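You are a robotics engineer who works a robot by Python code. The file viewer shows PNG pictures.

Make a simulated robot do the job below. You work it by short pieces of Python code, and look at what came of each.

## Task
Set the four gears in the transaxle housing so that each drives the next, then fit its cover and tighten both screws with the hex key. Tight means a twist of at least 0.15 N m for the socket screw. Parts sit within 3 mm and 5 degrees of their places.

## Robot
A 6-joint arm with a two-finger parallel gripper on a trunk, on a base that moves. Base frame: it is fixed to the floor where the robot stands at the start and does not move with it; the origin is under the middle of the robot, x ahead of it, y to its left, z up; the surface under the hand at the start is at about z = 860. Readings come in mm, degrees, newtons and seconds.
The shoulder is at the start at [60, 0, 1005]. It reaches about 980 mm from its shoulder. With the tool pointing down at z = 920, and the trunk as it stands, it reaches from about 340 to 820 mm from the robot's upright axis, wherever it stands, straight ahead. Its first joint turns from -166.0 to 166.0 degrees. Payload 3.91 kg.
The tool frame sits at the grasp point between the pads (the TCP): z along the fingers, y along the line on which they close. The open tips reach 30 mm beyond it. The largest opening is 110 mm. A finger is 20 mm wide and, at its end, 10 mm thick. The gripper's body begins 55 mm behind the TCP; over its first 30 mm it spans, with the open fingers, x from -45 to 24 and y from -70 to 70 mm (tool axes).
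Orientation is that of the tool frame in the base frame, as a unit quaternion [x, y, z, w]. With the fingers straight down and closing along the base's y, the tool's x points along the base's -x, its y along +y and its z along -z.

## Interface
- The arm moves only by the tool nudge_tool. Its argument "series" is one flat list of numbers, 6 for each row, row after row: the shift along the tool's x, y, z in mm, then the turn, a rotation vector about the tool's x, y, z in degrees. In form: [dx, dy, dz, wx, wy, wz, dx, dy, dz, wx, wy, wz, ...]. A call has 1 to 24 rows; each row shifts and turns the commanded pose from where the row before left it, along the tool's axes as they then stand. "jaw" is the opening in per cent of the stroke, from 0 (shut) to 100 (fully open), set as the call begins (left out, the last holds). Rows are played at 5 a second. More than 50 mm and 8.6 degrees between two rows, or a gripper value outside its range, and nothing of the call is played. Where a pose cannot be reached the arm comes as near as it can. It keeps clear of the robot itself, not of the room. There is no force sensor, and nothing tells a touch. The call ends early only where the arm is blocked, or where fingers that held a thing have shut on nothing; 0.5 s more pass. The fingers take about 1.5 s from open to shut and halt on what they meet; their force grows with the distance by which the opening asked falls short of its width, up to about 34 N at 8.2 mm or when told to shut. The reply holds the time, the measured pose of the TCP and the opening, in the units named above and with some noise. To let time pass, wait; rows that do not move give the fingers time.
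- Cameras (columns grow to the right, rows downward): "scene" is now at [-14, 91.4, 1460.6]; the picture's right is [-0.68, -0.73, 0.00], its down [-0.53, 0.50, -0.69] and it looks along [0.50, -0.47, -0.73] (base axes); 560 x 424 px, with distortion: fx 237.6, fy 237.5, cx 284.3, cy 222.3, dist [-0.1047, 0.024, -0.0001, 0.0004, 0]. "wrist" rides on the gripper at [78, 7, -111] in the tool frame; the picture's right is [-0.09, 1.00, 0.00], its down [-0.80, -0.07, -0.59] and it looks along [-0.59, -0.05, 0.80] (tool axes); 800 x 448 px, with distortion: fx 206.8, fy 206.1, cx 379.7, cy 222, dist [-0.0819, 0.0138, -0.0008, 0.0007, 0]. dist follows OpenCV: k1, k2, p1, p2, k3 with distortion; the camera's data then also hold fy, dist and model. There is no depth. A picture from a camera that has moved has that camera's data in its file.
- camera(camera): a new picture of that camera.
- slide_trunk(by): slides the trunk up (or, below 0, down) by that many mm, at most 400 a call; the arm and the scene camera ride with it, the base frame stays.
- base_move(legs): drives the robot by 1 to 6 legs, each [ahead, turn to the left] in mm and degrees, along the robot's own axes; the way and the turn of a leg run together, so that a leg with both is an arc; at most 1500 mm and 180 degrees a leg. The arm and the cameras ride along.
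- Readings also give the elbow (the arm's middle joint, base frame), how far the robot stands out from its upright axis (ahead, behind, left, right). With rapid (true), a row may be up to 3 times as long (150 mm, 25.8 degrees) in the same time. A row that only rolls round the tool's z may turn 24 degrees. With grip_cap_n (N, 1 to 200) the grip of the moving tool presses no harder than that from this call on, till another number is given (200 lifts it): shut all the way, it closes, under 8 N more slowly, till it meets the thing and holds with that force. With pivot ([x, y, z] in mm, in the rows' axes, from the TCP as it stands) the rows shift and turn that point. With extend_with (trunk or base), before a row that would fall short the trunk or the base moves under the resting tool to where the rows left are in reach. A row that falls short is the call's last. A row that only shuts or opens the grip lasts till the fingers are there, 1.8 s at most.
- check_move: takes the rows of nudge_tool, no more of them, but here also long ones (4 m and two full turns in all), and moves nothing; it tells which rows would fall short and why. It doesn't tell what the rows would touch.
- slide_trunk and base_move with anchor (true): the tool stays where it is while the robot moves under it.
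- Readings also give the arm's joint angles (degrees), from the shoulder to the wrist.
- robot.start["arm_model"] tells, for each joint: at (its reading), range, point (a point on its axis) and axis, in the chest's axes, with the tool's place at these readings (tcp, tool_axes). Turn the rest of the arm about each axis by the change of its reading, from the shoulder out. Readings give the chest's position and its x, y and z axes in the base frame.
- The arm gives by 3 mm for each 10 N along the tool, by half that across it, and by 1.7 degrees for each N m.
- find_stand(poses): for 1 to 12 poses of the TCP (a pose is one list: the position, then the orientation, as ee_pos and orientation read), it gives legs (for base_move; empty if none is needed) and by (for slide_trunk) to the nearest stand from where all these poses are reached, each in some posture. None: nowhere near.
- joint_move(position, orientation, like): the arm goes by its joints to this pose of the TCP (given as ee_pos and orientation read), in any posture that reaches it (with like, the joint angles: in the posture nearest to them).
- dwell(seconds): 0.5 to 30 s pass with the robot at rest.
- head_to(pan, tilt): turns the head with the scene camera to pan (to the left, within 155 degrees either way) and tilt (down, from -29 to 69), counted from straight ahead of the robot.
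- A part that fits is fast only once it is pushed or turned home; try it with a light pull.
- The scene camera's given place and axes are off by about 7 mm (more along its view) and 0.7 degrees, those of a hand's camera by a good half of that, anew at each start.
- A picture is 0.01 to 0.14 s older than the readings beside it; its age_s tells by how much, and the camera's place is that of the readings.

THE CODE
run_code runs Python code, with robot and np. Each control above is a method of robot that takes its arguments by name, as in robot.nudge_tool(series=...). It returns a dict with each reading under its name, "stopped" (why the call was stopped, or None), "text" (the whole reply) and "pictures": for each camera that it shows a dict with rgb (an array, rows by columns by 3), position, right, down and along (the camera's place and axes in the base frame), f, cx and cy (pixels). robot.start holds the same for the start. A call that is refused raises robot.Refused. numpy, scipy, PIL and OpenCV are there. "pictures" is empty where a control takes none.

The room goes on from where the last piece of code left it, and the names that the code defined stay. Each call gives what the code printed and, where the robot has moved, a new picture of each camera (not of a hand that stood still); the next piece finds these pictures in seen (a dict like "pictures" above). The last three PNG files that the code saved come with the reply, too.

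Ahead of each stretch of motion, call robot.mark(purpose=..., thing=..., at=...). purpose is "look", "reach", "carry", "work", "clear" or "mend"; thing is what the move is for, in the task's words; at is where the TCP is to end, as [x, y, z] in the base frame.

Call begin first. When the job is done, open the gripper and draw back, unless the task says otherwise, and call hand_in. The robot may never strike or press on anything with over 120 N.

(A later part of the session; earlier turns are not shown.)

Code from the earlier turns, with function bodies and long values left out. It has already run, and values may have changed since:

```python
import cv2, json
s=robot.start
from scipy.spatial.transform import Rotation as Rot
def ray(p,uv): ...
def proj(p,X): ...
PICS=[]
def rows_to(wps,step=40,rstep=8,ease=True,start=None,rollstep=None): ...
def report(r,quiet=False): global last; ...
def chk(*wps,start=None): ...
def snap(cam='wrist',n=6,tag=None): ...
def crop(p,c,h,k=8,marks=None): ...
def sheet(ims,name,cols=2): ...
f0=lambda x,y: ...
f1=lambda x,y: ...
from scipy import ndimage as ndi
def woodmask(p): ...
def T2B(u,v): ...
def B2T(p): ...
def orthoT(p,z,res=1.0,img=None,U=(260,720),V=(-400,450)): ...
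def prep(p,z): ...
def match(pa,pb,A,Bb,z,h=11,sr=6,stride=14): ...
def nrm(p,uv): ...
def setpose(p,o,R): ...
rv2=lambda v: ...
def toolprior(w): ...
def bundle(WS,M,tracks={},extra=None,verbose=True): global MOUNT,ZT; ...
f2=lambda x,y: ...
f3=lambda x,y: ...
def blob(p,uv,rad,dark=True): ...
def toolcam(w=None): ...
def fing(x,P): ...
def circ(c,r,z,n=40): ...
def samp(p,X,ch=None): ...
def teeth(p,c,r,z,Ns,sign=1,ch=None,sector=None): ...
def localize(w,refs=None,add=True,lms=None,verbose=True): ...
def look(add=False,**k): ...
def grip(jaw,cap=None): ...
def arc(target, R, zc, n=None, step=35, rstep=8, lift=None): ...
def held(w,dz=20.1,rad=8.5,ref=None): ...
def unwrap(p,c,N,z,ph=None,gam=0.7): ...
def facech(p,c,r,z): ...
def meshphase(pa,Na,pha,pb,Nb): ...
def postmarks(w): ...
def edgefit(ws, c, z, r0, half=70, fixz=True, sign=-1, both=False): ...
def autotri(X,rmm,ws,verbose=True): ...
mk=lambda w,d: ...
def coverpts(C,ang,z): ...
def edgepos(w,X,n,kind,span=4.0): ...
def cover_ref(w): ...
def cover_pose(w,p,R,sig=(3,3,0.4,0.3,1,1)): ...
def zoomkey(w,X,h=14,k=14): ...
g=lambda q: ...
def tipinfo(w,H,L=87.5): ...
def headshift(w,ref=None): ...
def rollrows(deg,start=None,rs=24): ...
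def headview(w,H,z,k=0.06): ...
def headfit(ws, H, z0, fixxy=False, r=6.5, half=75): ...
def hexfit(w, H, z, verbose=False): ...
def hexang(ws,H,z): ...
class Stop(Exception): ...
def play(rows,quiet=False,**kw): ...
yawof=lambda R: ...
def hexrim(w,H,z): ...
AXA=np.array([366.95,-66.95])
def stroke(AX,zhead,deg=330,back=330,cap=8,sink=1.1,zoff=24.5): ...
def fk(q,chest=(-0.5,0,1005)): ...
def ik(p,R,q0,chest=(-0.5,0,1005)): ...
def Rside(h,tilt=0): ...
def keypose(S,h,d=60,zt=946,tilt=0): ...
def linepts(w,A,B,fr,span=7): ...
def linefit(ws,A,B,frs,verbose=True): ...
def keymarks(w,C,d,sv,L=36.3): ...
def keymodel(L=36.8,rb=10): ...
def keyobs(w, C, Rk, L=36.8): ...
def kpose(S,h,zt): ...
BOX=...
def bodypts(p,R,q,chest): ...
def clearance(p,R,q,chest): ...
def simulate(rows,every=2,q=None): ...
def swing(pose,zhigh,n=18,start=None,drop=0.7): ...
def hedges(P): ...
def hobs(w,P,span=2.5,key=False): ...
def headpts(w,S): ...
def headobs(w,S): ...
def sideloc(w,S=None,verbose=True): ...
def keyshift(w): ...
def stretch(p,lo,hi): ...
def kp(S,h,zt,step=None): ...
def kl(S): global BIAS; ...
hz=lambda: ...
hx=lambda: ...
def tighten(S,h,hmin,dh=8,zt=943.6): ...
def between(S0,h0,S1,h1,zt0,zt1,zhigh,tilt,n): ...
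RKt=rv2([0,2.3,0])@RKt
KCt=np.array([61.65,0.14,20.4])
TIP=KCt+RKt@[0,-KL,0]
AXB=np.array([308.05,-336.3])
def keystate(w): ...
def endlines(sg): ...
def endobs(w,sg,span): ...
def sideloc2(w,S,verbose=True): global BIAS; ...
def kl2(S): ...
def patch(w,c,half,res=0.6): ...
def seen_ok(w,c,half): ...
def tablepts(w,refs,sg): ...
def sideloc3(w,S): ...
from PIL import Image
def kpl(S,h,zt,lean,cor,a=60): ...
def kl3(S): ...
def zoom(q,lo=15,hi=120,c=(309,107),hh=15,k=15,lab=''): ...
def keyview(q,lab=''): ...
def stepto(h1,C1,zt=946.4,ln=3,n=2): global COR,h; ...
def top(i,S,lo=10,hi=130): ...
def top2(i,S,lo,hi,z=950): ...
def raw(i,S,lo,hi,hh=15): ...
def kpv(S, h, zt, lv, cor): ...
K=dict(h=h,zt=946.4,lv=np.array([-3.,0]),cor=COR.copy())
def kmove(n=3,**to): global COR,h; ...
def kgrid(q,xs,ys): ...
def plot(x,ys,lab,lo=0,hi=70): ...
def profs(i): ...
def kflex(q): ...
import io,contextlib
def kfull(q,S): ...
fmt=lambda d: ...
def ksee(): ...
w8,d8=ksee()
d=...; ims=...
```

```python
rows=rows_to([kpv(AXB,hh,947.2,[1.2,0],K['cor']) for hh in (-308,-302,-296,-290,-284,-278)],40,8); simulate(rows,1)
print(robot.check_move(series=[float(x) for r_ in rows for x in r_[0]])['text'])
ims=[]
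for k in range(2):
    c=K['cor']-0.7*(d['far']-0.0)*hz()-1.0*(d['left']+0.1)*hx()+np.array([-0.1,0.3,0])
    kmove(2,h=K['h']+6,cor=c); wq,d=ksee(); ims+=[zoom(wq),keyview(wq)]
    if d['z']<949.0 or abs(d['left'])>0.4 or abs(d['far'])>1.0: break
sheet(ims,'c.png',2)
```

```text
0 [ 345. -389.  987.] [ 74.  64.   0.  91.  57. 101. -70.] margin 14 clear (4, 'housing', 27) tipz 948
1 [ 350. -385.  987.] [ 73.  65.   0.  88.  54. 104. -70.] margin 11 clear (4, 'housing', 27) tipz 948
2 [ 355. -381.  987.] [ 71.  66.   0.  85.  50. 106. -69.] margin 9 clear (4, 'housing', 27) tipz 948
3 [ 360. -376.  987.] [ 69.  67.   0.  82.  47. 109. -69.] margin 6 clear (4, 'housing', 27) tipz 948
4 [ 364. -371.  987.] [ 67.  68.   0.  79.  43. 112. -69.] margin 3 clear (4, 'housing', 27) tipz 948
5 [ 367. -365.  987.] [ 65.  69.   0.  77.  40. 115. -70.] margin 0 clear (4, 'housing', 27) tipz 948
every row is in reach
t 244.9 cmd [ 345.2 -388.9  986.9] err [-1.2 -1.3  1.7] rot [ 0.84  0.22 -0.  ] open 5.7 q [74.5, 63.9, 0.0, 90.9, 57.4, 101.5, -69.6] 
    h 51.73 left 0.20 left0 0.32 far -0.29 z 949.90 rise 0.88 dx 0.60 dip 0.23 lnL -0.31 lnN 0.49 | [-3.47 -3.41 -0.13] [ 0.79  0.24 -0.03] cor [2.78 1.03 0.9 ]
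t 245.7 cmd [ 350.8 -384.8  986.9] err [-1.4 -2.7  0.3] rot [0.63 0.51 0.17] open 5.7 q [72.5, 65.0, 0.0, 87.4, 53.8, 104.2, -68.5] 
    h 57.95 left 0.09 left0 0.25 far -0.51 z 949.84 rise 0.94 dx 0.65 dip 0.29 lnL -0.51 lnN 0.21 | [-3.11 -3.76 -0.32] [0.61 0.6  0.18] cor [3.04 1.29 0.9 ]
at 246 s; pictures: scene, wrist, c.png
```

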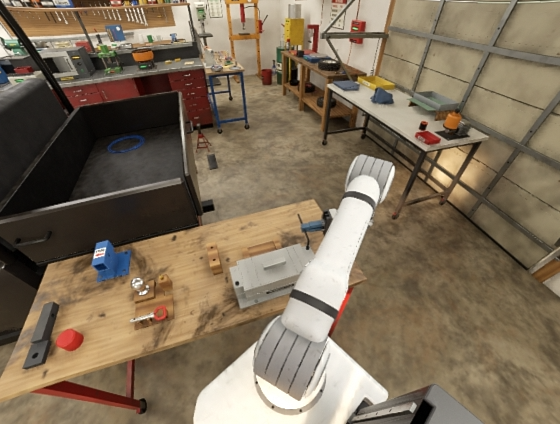

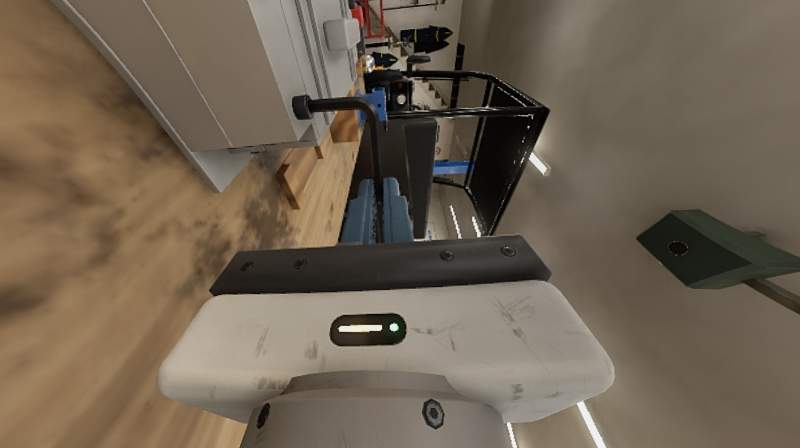

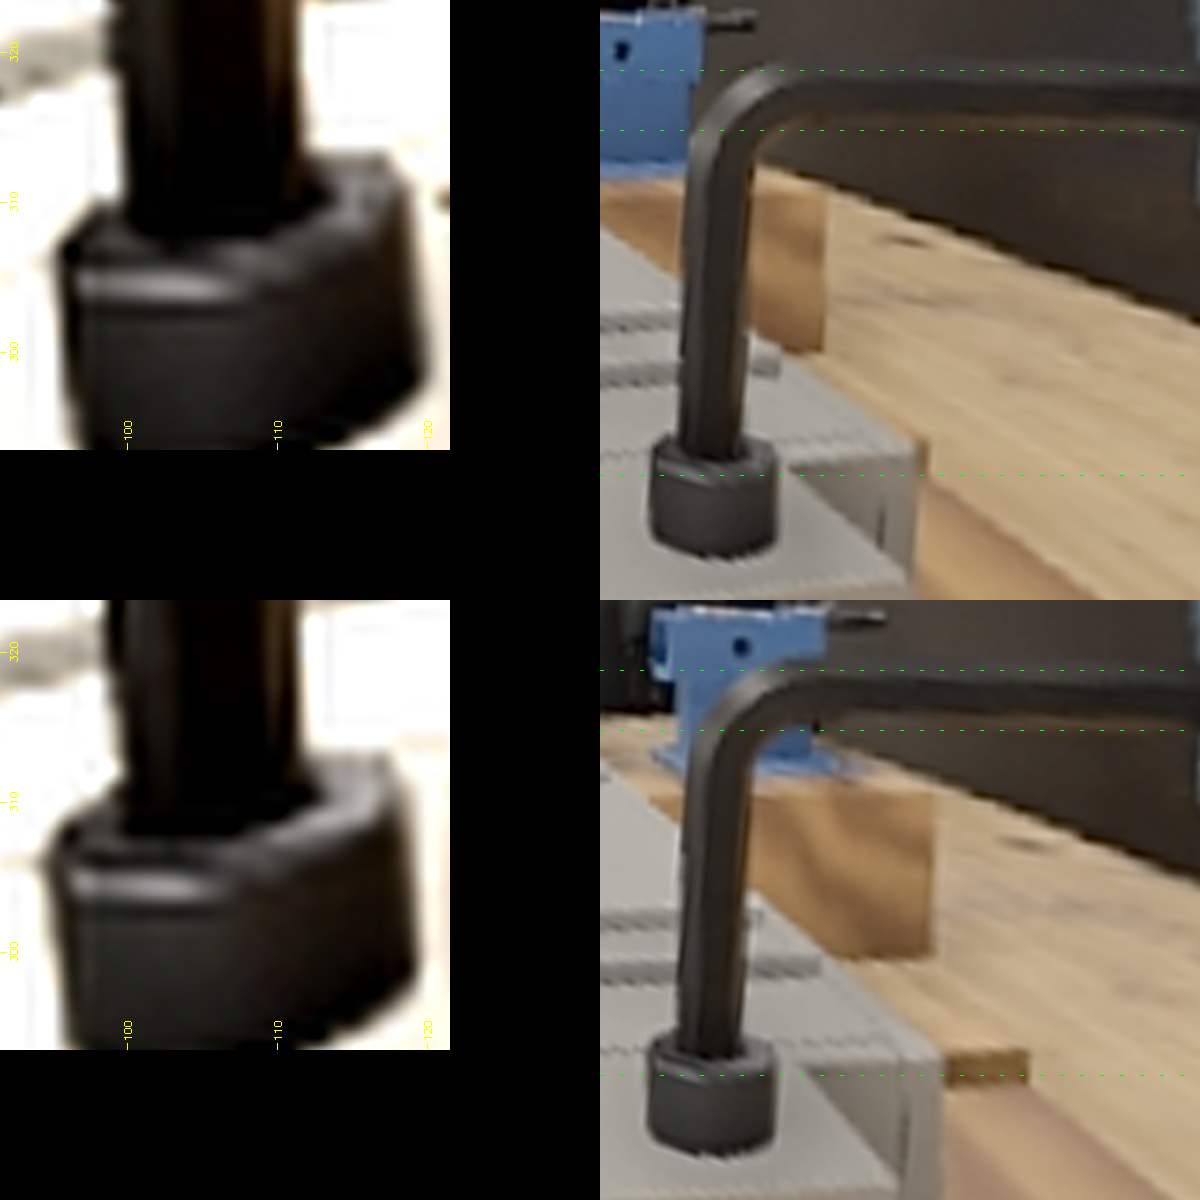

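```python
def edges(q,y,c,r,dy=1.0):
    a=np.arange(-10,10,0.05); v=ndi.gaussian_filter1d(kgrid(q,a,np.arange(y-dy,y+dy+.01,0.25)).mean((0,2)),3); gr=np.gradient(v); o=[]
    for sg in(-1,1):
        k=abs(a-c-sg*r)<1.6; i=np.where(k)[0][(sg*gr[k]).argmax()]; k=abs(a-a[i])<0.7; wt=(sg*gr[k]).clip(0)**2; o.append((a[k]@wt)/wt.sum())
    return np.mean(o),o[1]-o[0]
def direct(q,S):
    tc=toolcam(q); uv=proj(q,np.r_[S[:2],950.]); dr=ray(tc,uv).ravel(); n=RKt[:,2]; o=np.array(tc['position']); P=RKt.T@(o+dr*((KCt-o)@n)/(dr@n)-KCt)
    k1=edges(q,P[1]+4.5,0.4,3.3,1.5); h1=edges(q,P[1]-4.5,P[0],6.4,2.0)
    return np.round([k1[0]-h1[0],k1[0],k1[1],h1[1]],2)
for i in list(range(113,122))+[126,128,130,131,132,137,147,148,149,150]+list(range(154,160)): print(i,direct(PICS[i],AXA if i<123 else AXB))
def kz(i,lo=12,hi=90):
    im=kgrid(PICS[i],np.arange(9,-9,-0.04),np.arange(-29,-47,-0.04)); im=((im-lo)/(hi-lo)*255).clip(0,255).astype(np.uint8); cv2.putText(im,str(i),(10,25),0,0.7,(255,0,0),2); return im
sheet([kz(i) for i in (115,131,147,148,149,154,156,158,159)],'a.png',3)
```

```text
113 [ 0.72  0.42  6.92 12.54]
114 [ 0.33  0.25  6.6  12.63]
115 [ 0.11  0.3   6.82 12.66]
116 [ 0.09  0.38  6.6  12.76]
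117 [ 0.09  0.43  6.53 12.75]
118 [ 0.07  0.33  6.73 12.81]
119 [ 0.2   0.09  6.84 12.96]
120 [ 0.18  0.03  6.73 13.05]
121 [ 0.22  0.03  6.6  12.99]
126 [ 0.08  0.32  6.61 13.15]
128 [-0.8   0.08  6.9  13.04]
130 [ 0.11  0.04  6.98 13.11]
131 [ 0.1   0.05  6.97 12.86]
132 [ 1.16  0.25  6.62 12.83]
137 [-0.85  0.46  6.87 12.93]
147 [ 0.01  0.99  6.82 12.56]
148 [ 0.17  0.81  6.69 12.95]
149 [ 0.14  0.74  6.6  13.03]
150 [ 0.28  0.82  6.65 12.98]
154 [ 0.14  0.83  6.53 13.05]
155 [ 0.07  0.8   6.61 12.97]
156 [-0.05  0.83  6.56 13.01]
157 [ 0.18  0.91  6.66 12.95]
158 [ 0.24  0.84  6.55 13.  ]
159 [ 0.18  0.94  6.71 13.01]
at 246 s; pictures: a.png
```

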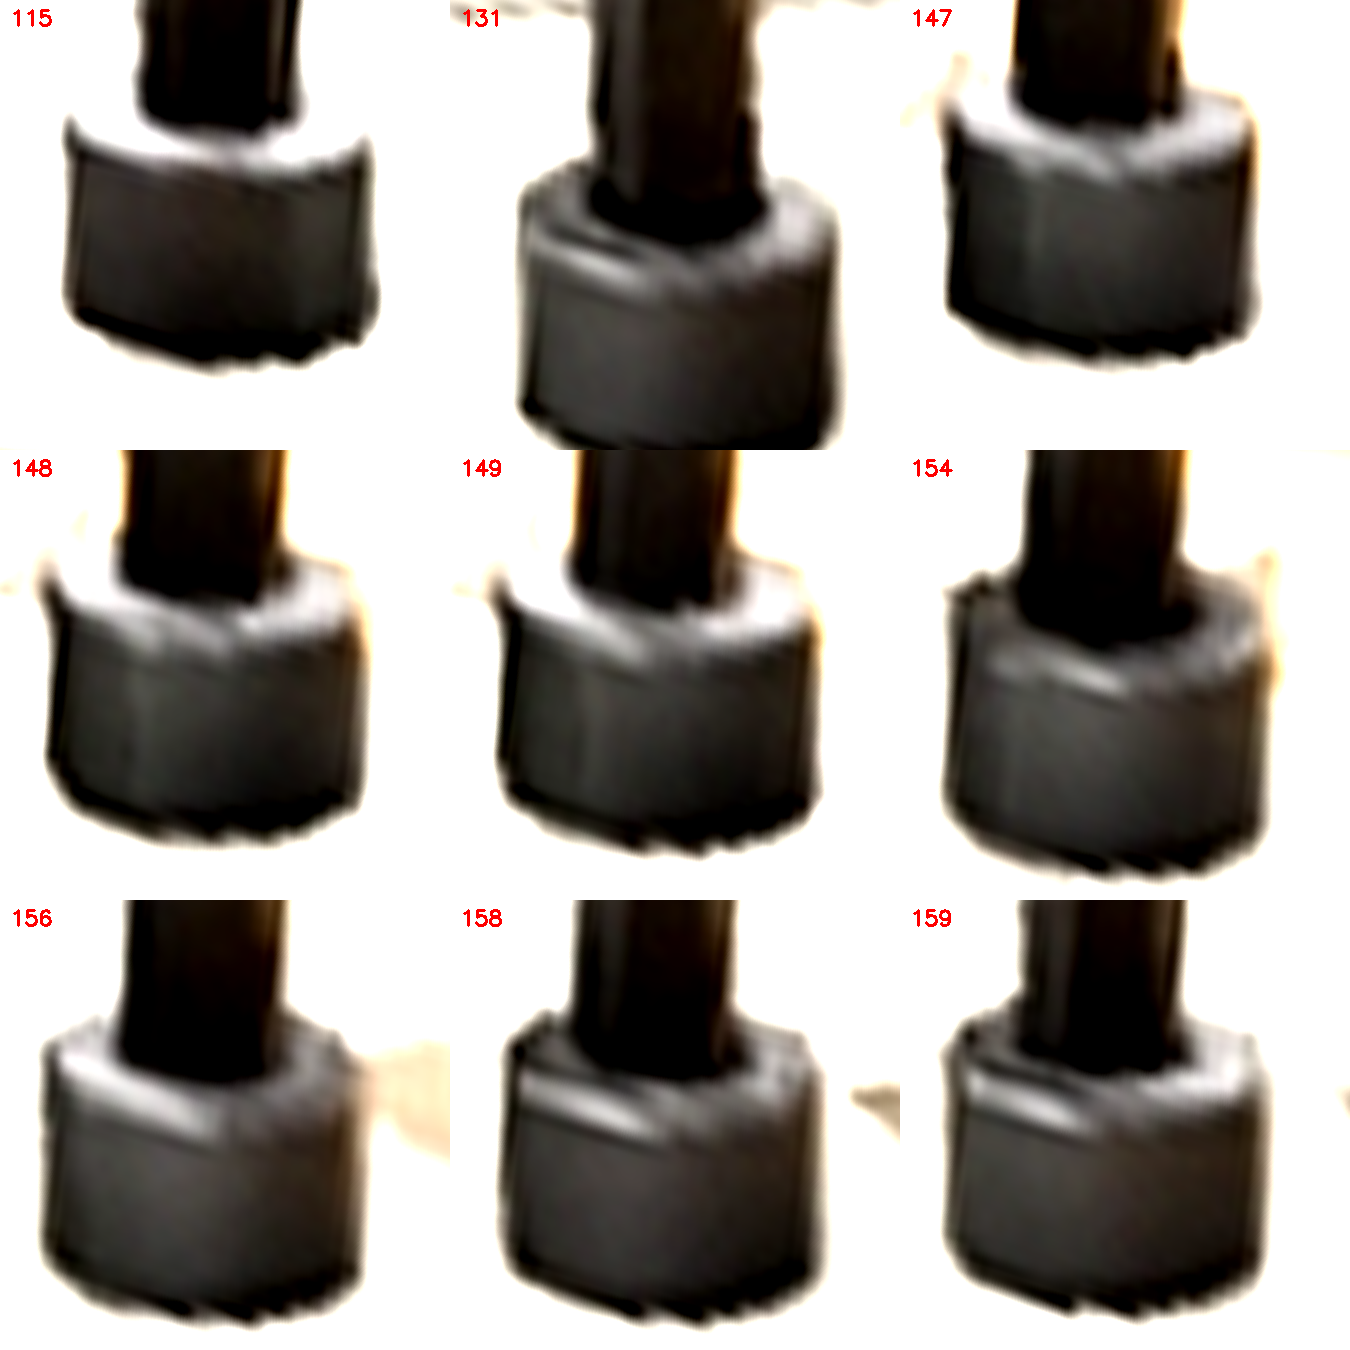

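```python
ims=[]
for k in range(4):
    c=K['cor']-0.7*d['far']*hz()-1.0*(d['left']-0.05)*hx()+(np.array([-0.6,-0.5,0]) if k==0 else np.array([0,-0.35,0]))
    kmove(2,h=K['h']-8,cor=c,zt=946.5); wq,d=ksee(); ims+=[kz(len(PICS)-1)]; print('      ',direct(wq,AXB))
    if d['z']<949.0 or abs(d['left'])>0.5 or abs(d['far'])>1.2: break
sheet(ims,'c.png',2)
```

```text
t 246.4 cmd [ 343.2 -390.   986.2] err [-1.7 -0.7  2.2] rot [0.45 0.31 0.28] open 5.7 q [75.0, 63.5, 0.0, 91.9, 58.4, 100.5, -69.9] 
    h 50.07 left 0.63 left0 0.83 far 0.25 z 949.78 rise 1.08 dx 0.65 dip 0.30 lnL -0.42 lnN 0.20 | [-2.89 -2.47  0.43] [0.53 0.35 0.31] cor [2.67 1.07 0.9 ]
       [ 0.71  0.92  6.65 13.05]
at 246 s; pictures: scene, wrist, c.png
```

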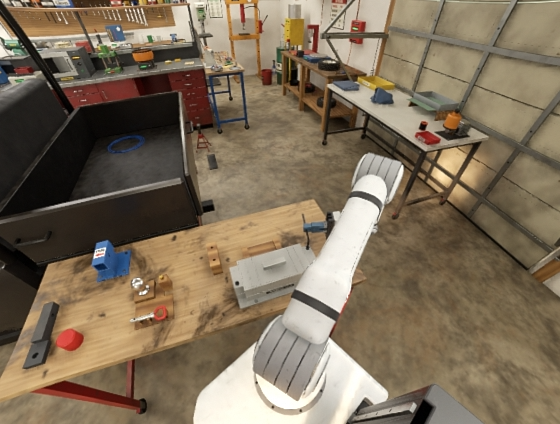

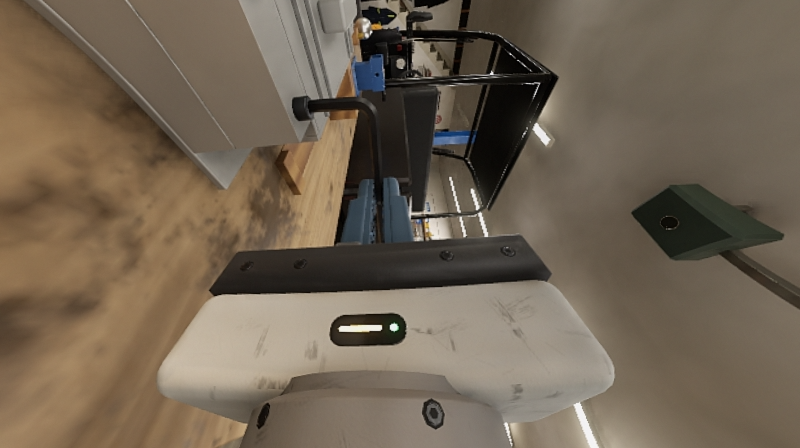

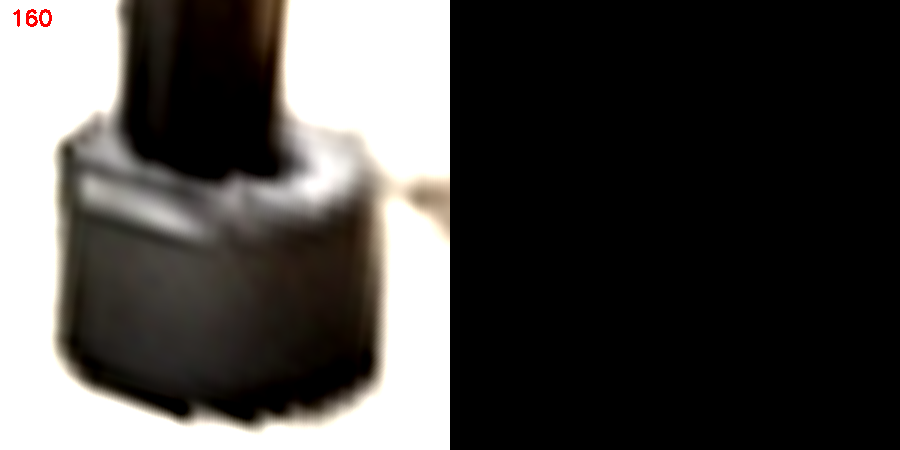

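```python
ims=[]
for k in range(4):
    c=K['cor']-0.7*d['far']*hz()-1.4*(d['left']-0.0)*hx()+np.array([0,-0.35,0])
    kmove(2,h=K['h']-7,cor=c,zt=946.3); wq,d=ksee(); ims+=[kz(len(PICS)-1)]; print('      ',direct(wq,AXB))
    if d['z']<948.8 or abs(d['left'])>0.5 or abs(d['far'])>1.2: break
sheet(ims,'c.png',2)
```

```text
t 247.1 cmd [ 336.8 -394.7  986. ] err [-1.6 -1.   0.8] rot [0.67 0.32 0.08] open 5.7 q [77.2, 62.1, 0.0, 96.2, 62.8, 97.5, -71.4] 
    h 42.88 left 0.60 left0 0.66 far 0.06 z 949.87 rise 1.08 dx 0.65 dip 0.19 lnL -0.52 lnN 0.29 | [-3.93 -1.66  0.58] [0.7  0.29 0.11] cor [ 3.21 -0.01  0.9 ]
       [ 0.68  0.89  6.61 13.04]
at 247 s; pictures: scene, wrist, c.png
```

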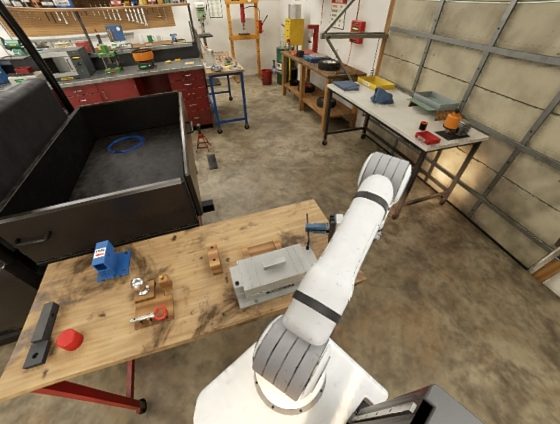

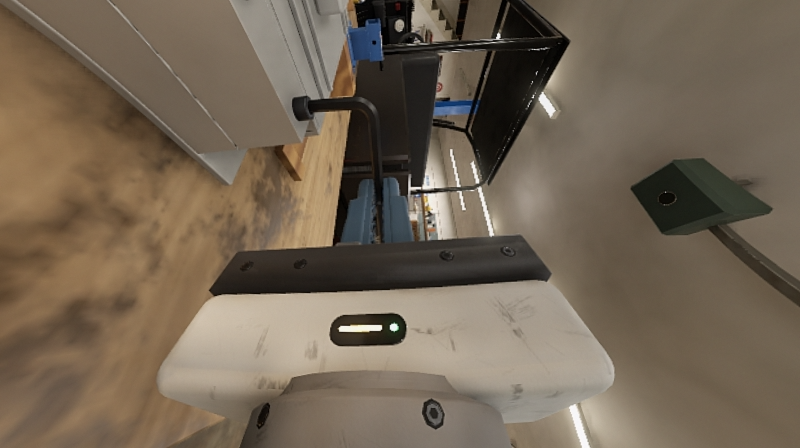

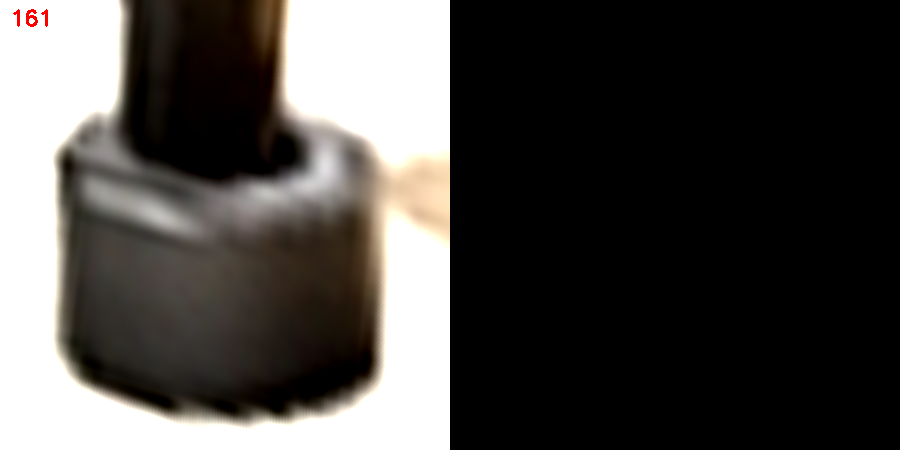

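```python
ims=[]
for k in range(3):
    c=K['cor']-0.7*d['far']*hz()-1.4*(d['left']-0.0)*hx()+np.array([0,-0.35,0])
    kmove(2,h=K['h']-7,cor=c,zt=946.3); wq,d=ksee(); ims+=[kz(len(PICS)-1)]; print('      ',direct(wq,AXB))
    if d['z']<948.8 or not(-0.4<d['left']<0.8) or abs(d['far'])>1.2: break
sheet(ims,'c.png',3)
```

```text
t 247.9 cmd [ 330.  -398.4  986. ] err [-2.6  0.4  1. ] rot [0.7  0.51 0.08] open 5.7 q [79.1, 60.8, 0.0, 100.4, 67.2, 94.5, -73.2] 
    h 35.93 left -0.32 left0 -0.19 far -0.12 z 949.51 rise 1.15 dx 0.60 dip 0.46 lnL -0.67 lnN 0.12 | [-4.17 -1.31  0.13] [0.71 0.38 0.16] cor [ 3.72 -1.02  0.9 ]
       [-0.25  0.87  6.66 13.  ]
t 248.7 cmd [ 322.2 -400.   986. ] err [-1.4 -0.7 -0.7] rot [0.82 0.19 0.36] open 5.8 q [80.9, 59.7, 0.0, 104.7, 71.9, 92.1, -75.5] 
    h 29.11 left -0.26 left0 -0.08 far 0.25 z 949.50 rise 1.75 dx 0.70 dip -0.47 lnL -1.27 lnN 0.26 | [-3.78 -1.29 -0.59] [0.85 0.19 0.34] cor [ 3.55 -0.95  0.9 ]
       [-0.22  1.03  6.98 12.87]
t 249.5 cmd [ 314.2 -401.   986. ] err [-0.8 -1.   1.9] rot [ 0.69 -0.01 -0.01] open 5.8 q [82.6, 58.4, 0.0, 109.5, 77.3, 89.8, -78.8] 
    h 21.80 left -0.08 left0 -0.00 far 1.01 z 949.60 rise 1.82 dx 0.70 dip -0.65 lnL -1.04 lnN 0.24 | [-3.43 -0.63 -0.23] [0.58 0.   0.05] cor [ 3.23 -1.06  0.9 ]
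       [-0.07  1.01  6.92 13.14]
at 250 s; pictures: scene, wrist, c.png
```

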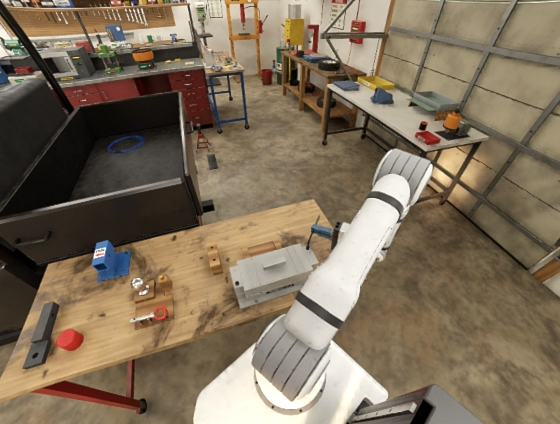

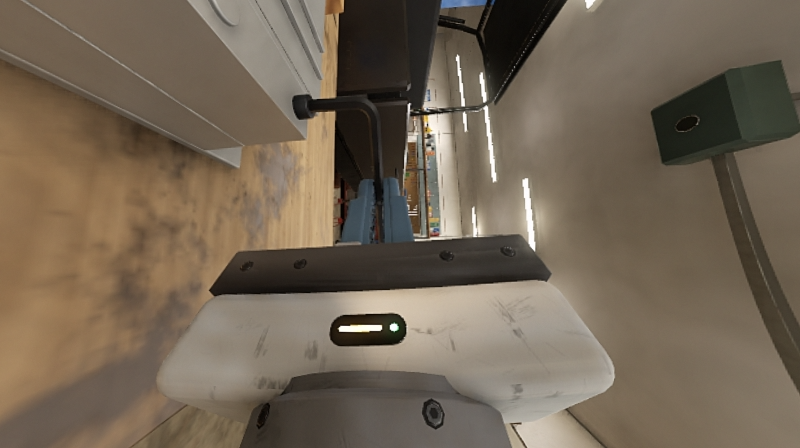

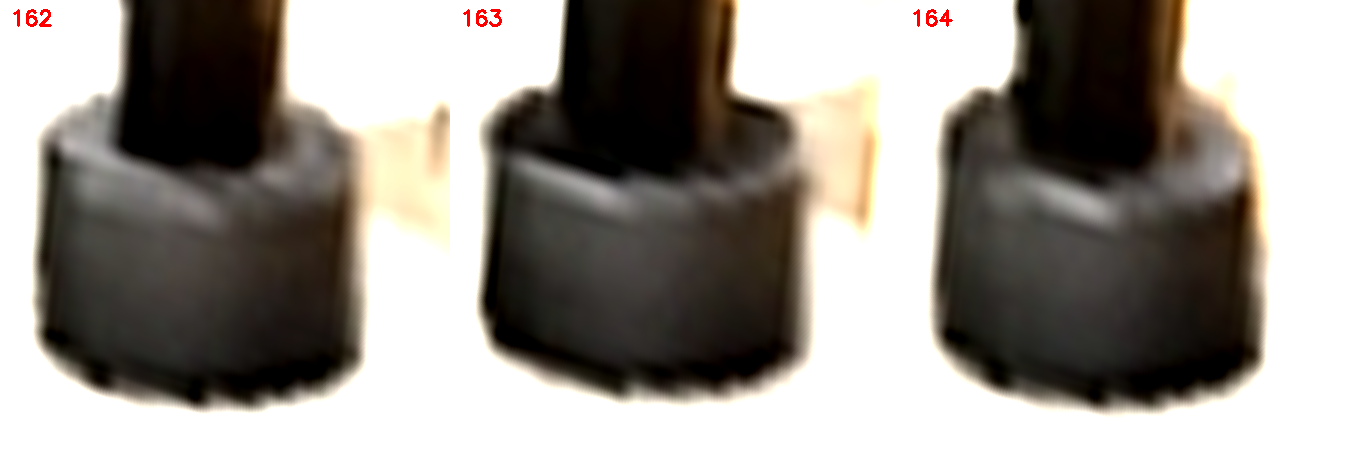

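```python
ims=[]
for k in range(4):
    c=K['cor']-0.8*d['far']*hz()-1.4*(d['left']-0.02)*hx()+np.array([-0.25,-0.25,0])
    kmove(2,h=K['h']-7,cor=c,zt=946.3); wq,d=ksee(); ims+=[kz(len(PICS)-1)]; print('      ',direct(wq,AXB))
    if d['z']<948.3 or abs(d['left'])>0.45 or abs(d['far'])>1.3: break
sheet(ims,'c.png',2)
```

```text
t 250.5 cmd [ 305.3 -401.3  986. ] err [ 0.3 -0.8  2.2] rot [ 0.77 -0.26  0.26] open 5.8 q [84.2, 57.5, 0.0, 114.0, 82.5, 88.5, -82.1] 
    h 15.03 left 0.01 left0 0.20 far 0.75 z 949.13 rise 1.28 dx 0.60 dip -0.34 lnL -0.64 lnN 0.42 | [-2.71 -0.12 -0.34] [ 0.72 -0.22  0.27] cor [ 2.17 -1.45  0.9 ]
       [ 0.1   0.91  6.72 13.11]
t 251.4 cmd [ 296.8 -400.6  986. ] err [-0.9 -0.7  1.9] rot [ 0.57 -0.06  0.36] open 5.8 q [85.6, 56.5, 0.0, 118.6, 88.1, 87.4, -85.8] 
    h 8.13 left -0.10 left0 0.37 far -0.44 z 948.87 rise 1.01 dx 0.65 dip 0.80 lnL -0.26 lnN 0.26 | [-3.02  0.24 -0.12] [ 0.54 -0.16  0.38] cor [ 1.33 -1.81  0.9 ]
       [ 0.01  0.94  6.86 12.99]
t 252.1 cmd [ 289.4 -398.6  986. ] err [-2.  -0.4  1. ] rot [ 0.77 -0.36 -0.27] open 5.9 q [86.6, 56.1, 0.0, 123.3, 94.8, 87.4, -89.9] 
    h 0.64 left -0.30 left0 0.22 far 0.18 z 948.54 rise 1.35 dx 0.60 dip 0.91 lnL -0.69 lnN 0.50 | [-3.37  0.39 -1.  ] [ 0.62 -0.47 -0.11] cor [ 1.42 -1.85  0.9 ]
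       [-0.11  0.99  6.95 12.89]
t 253.0 cmd [ 281.8 -395.5  986. ] err [-2.1 -0.7  0.6] rot [ 0.74 -0.53  0.37] open 5.8 q [87.3, 55.7, 0.0, 127.5, 100.7, 88.0, -93.7] 
    h -5.69 left -0.47 left0 0.15 far -0.96 z 948.14 rise 0.94 dx 0.65 dip 1.55 lnL -0.29 lnN 0.51 | [-3.6   0.17 -0.99] [ 0.55 -0.55  0.55] cor [ 1.03 -1.65  0.9 ]
       [-0.24  0.97  6.91 12.81]
at 253 s; pictures: scene, wrist, c.png
```

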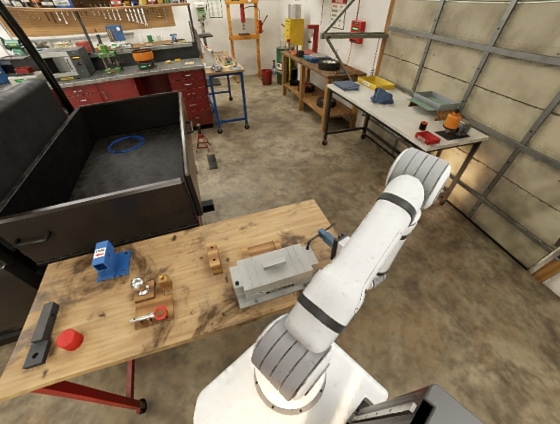

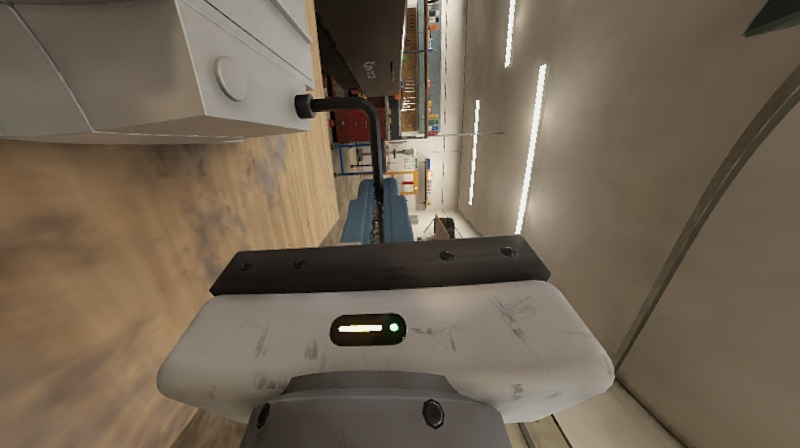

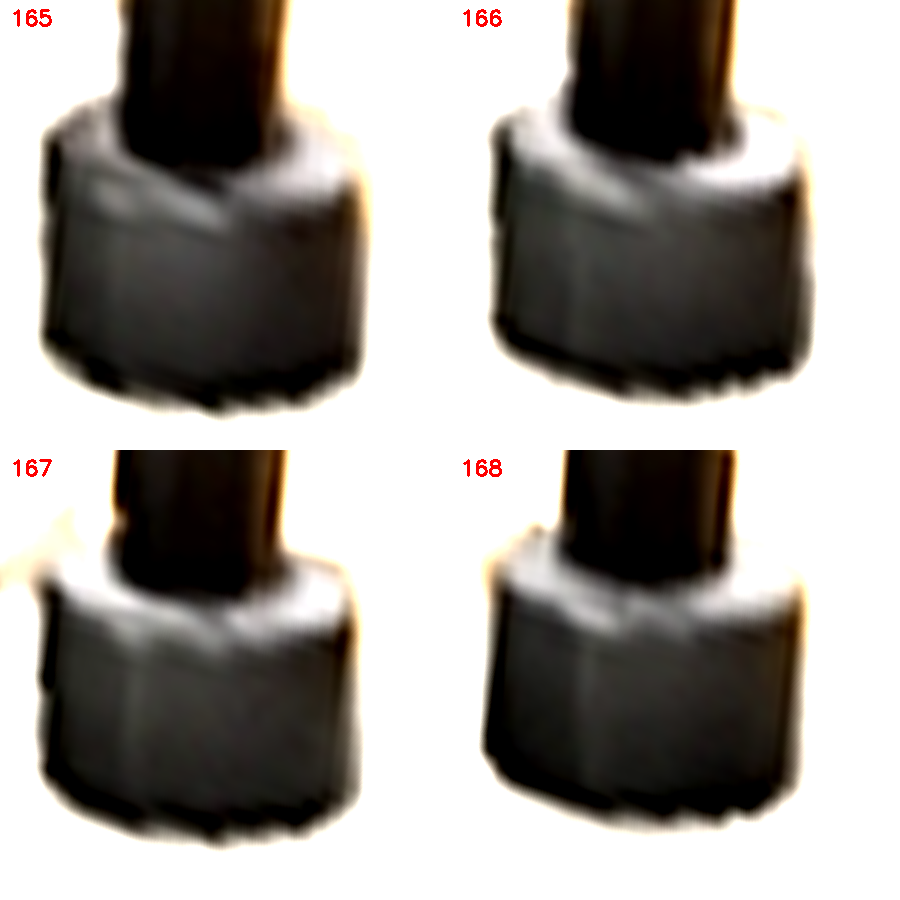

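```python
ims=[]; dl=direct(wq,AXB)[0]
for k in range(1):
    c=K['cor']-0.6*d['far']*hz()-1.6*(dl-0.12)*hx()+np.array([-0.1,-0.1,0])
    kmove(2,h=K['h']-6,cor=c,zt=945.4); wq,d=ksee(); ims+=[kz(len(PICS)-1),keyview(wq)]; dl=direct(wq,AXB); print('      ',dl); dl=dl[0]
sheet(ims,'c.png',2)
```

```text
t 253.8 cmd [ 276.5 -391.9  985.1] err [-0.4  0.1  0.2] rot [0.11 0.09 0.1 ] open 5.7 q [87.0, 55.7, 0.0, 131.5, 107.4, 89.1, -98.1] 
    h -12.14 left -0.56 left0 0.10 far -0.64 z 940.25 rise -0.20 dx -0.15 dip 4.60 lnL 1.32 lnN -0.08 | [-3.63  1.39 -6.04] [0.09 0.11 0.13] cor [ 1.59 -1.26  0.9 ]
       [ 0.33  0.53  5.76 13.  ]
at 254 s; pictures: scene, wrist, c.png
```

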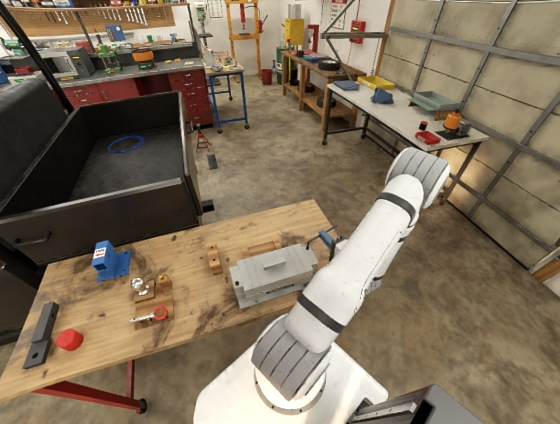

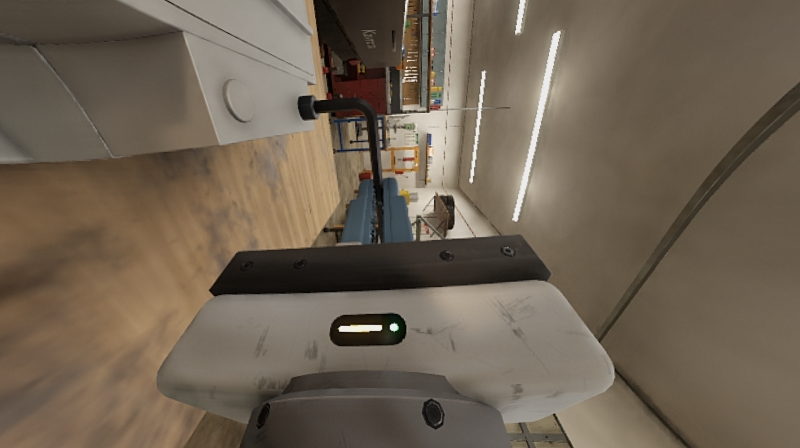

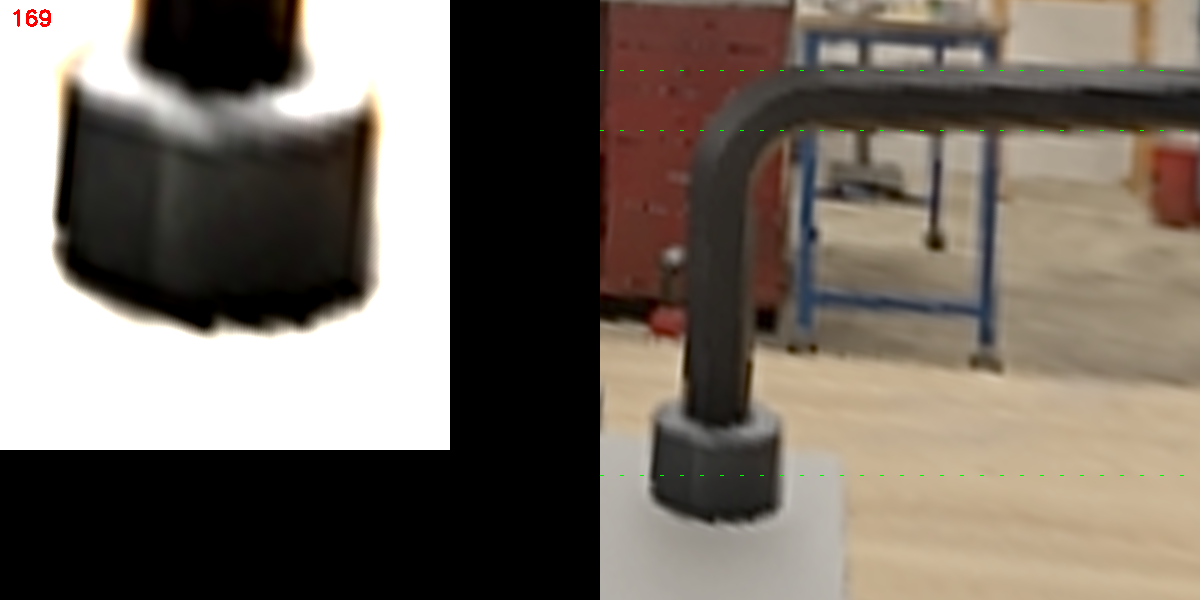

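```python
rows=rows_to([kpv(AXB,hh,944.8,[0.5,0],K['cor']) for hh in range(-376,-421,-4)],40,8); simulate(rows,1)
print(robot.check_move(series=[float(x) for r_ in rows for x in r_[0]])['text'])
print([ (j['range']) for j in s['arm_model']['joints']] if isinstance(s['arm_model'],dict) and 'joints' in s['arm_model'] else s['arm_model'])
for i in range(115,123):
    q=PICS[i]; l=q['log']; print(i,(l['p']-l['cp'])@l['cR'][:,2],Rot.from_matrix(l['R']@l['cR'].T).as_rotvec(degrees=True).round(2),q['er'].round(2),((q['tp']-q['cp'])@l['cR'][:,2]).round(2))
```

```text
0 [ 273. -390.  984.] [  87.   56.    0.  134.  111.   91. -100.] margin 13 clear (1, 'housing', 27) tipz 946
1 [ 269. -387.  984.] [  87.   56.    0.  136.  116.   92. -102.] margin 11 clear (1, 'housing', 27) tipz 946
2 [ 266. -384.  984.] [  86.   57.    0.  139.  120.   95. -104.] margin 8 clear (1, 'housing', 27) tipz 946
3 [ 263. -381.  984.] [  85.   57.    0.  141.  125.   97. -105.] margin 6 clear (1, 'housing', 27) tipz 946
4 [ 260. -378.  984.] [  84.   58.    0.  143.  130.  100. -106.] margin 4 clear (1, 'housing', 27) tipz 946
5 [ 257. -374.  984.] [  82.   59.    0.  145.  135.  104. -107.] margin 2 clear (1, 'housing', 27) tipz 946
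6 [ 255. -370.  984.] [  80.   59.    0.  146.  140.  107. -107.] margin 1 clear (0, 'housing', 9) tipz 946
7 [ 252. -366.  984.] [  77.   60.    0.  148.  147.  111. -106.] margin -1 clear (0, 'housing', 9) tipz 946
8 [ 250. -362.  984.] [  74.   61.    0.  149.  154.  115. -104.] margin -2 clear (0, 'housing', 9) tipz 946
9 [ 249. -358.  984.] [  70.   62.    0.  150.  162.  118. -100.] margin -3 clear (0, 'housing', 9) tipz 946
10 [ 248. -354.  984.] [ 66.  63.   0. 151. 171. 121. -96.] margin -7 clear (0, 'housing', 9) tipz 946
11 [ 247. -350.  984.] [ 62.  64.   0. 152. 181. 122. -90.] margin -17 clear (0, 'housing', 9) tipz 946
would fall short: row 9, 10, 11, 12 (row 9: joint 3 at its end (1 is at the shoulder); short by 5.0 mm and 4.0 degrees; no clear posture reaches the last pose from here; it does with the base -100.0 mm ahead and 0.0 to the left; it does with the tool turned by [1.0, -1.0, 30.0] degrees about the base axes; with extend_with the robot looks for a place from which the rows are in reach)
{'at': [50.51, -3.0, 0.0, 99.87, 0.0, 83.13, -50.51], 'range': [[-164.0, 164.0], [-84.0, 118.0], [0.0, 0.0], [2.0, 147.0], [-164.0, 164.0], [-115.0, 115.0], [-172.0, 172.0]], 'point': [[60.0, 0.0, -159.8], [60.0, 0.0, 0.2], [56.0, 4.8, 120.0], [70.7, -13.0, 401.6], [148.3, -107.2, 425.0], [307.1, -300.0, 394.9], [307.1, -300.0, 324.9]], 'axis': [[0.0, 0.0, -1.0], [0.7718, 0.6359, 0.0], [0.0, 0.0, 0.0], [0.7718, 0.6359, 0.0], [0.6313, -0.7662, -0.1196], [0.7718, 0.6359, 0.0], [-0.0001, 0.0, -1.0]], 'slides': [False, False, False, False, False, False, False], 'tcp': [307.1, -300.0, 189.9], 'tool_axes': [[-1.0, 0.0, 0.0001], [0.0, 1.0, 0.0], [-0.0001, 0.0, -1.0]]}
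115 -0.36076113700596285 [-0.11 -0.33 -0.18] [-0.12 -0.28 -0.07] -2.4
116 0.37595649042818774 [-0.03 -0.34 -0.17] [-0.08 -0.35 -0.08] -2.47
117 0.1242610563982383 [ 0.05 -0.39  0.03] [ 0.   -0.36 -0.03] -2.47
118 1.007370693897366 [-0.43 -0.08  0.57] [-0.43 -0.09  0.52] -1.25
119 2.74089210512618 [-0.53  0.08  0.05] [-0.54  0.06  0.12] -0.41
120 2.0198407218574568 [-0.31 -0.09  0.17] [-0.35 -0.15  0.17] 0.16
121 1.7155691600166 [ 0.19 -0.28 -0.19] [ 0.13 -0.27 -0.15] -0.52
122 1.3907003023868494 [ 0.04 -0.24 -0.19] [-0.   -0.27 -0.21] -1.19
at 254 s; pictures: scene, wrist
```

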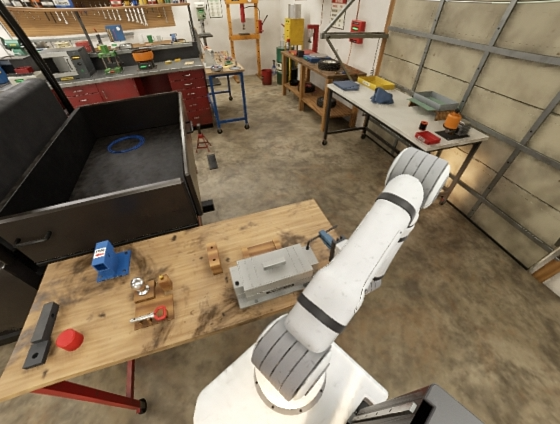

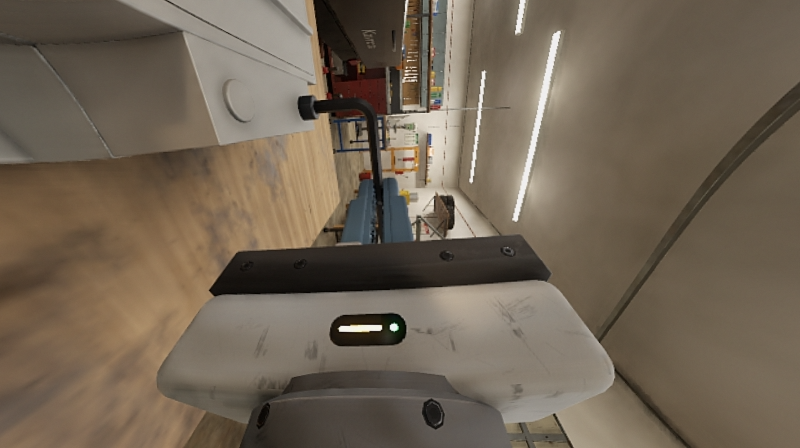

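```python
print(BOX,B2T(np.r_[AXA[:2],0]),B2T(np.r_[AXB[:2],0]))
for hh in range(-372,-405,-4):
    p,R=kpv(AXB,hh,944.8,[0.5,0],K['cor']); print(hh,[np.r_[B2T(p+R@np.array(a,float)),(p+R@np.array(a,float))[2]].round(0) for a in ([24,-70,-55],[24,-40,-55],[30,-70,-85],[110,-25,-100])])
Image.fromarray(np.ascontiguousarray(np.rot90(g(wq)['rgb']))).resize((448*2,800*2)).save('a.png')
```

```text
{'table': ((268, 712), (-368, 700), (800, 858)), 'housing': ((330, 451), (-196, 102), (858, 944.5)), 'handle': ((378, 403), (-87, -7), (941, 965)), 'block': ((474, 592), (127, 166), (858, 918)), 'post': ((460, 505), (312, 355), (858, 932)), 'ball': ((452, 510), (395, 452), (858, 950)), 'pin': ((335, 445), (320, 520), (858, 900))} [362.45652394  88.09014279] [ 418.20321129 -181.93011451]
-372 [array([ 350., -233.,  916.]), array([ 352., -232.,  946.]), array([ 320., -232.,  918.]), array([ 294., -155.,  963.])]
-376 [array([ 347., -228.,  916.]), array([ 349., -228.,  946.]), array([ 317., -225.,  918.]), array([ 296., -146.,  963.])]
-380 [array([ 344., -223.,  916.]), array([ 346., -222.,  946.]), array([ 314., -218.,  918.]), array([ 299., -138.,  963.])]
-384 [array([ 341., -217.,  916.]), array([ 343., -217.,  946.]), array([ 312., -210.,  918.]), array([ 302., -129.,  963.])]
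-388 [array([ 339., -212.,  916.]), array([ 341., -212.,  946.]), array([ 310., -203.,  918.]), array([ 306., -121.,  963.])]
-392 [array([ 337., -206.,  916.]), array([ 339., -206.,  946.]), array([ 309., -195.,  918.]), array([ 311., -113.,  963.])]
-396 [array([ 336., -200.,  916.]), array([ 337., -200.,  946.]), array([ 308., -187.,  918.]), array([ 316., -106.,  963.])]
-400 [array([ 335., -194.,  916.]), array([ 336., -195.,  946.]), array([ 308., -179.,  918.]), array([321., -99., 963.])]
-404 [array([ 334., -188.,  916.]), array([ 336., -189.,  946.]), array([ 309., -171.,  918.]), array([327., -92., 963.])]
at 254 s; pictures: a.png
```

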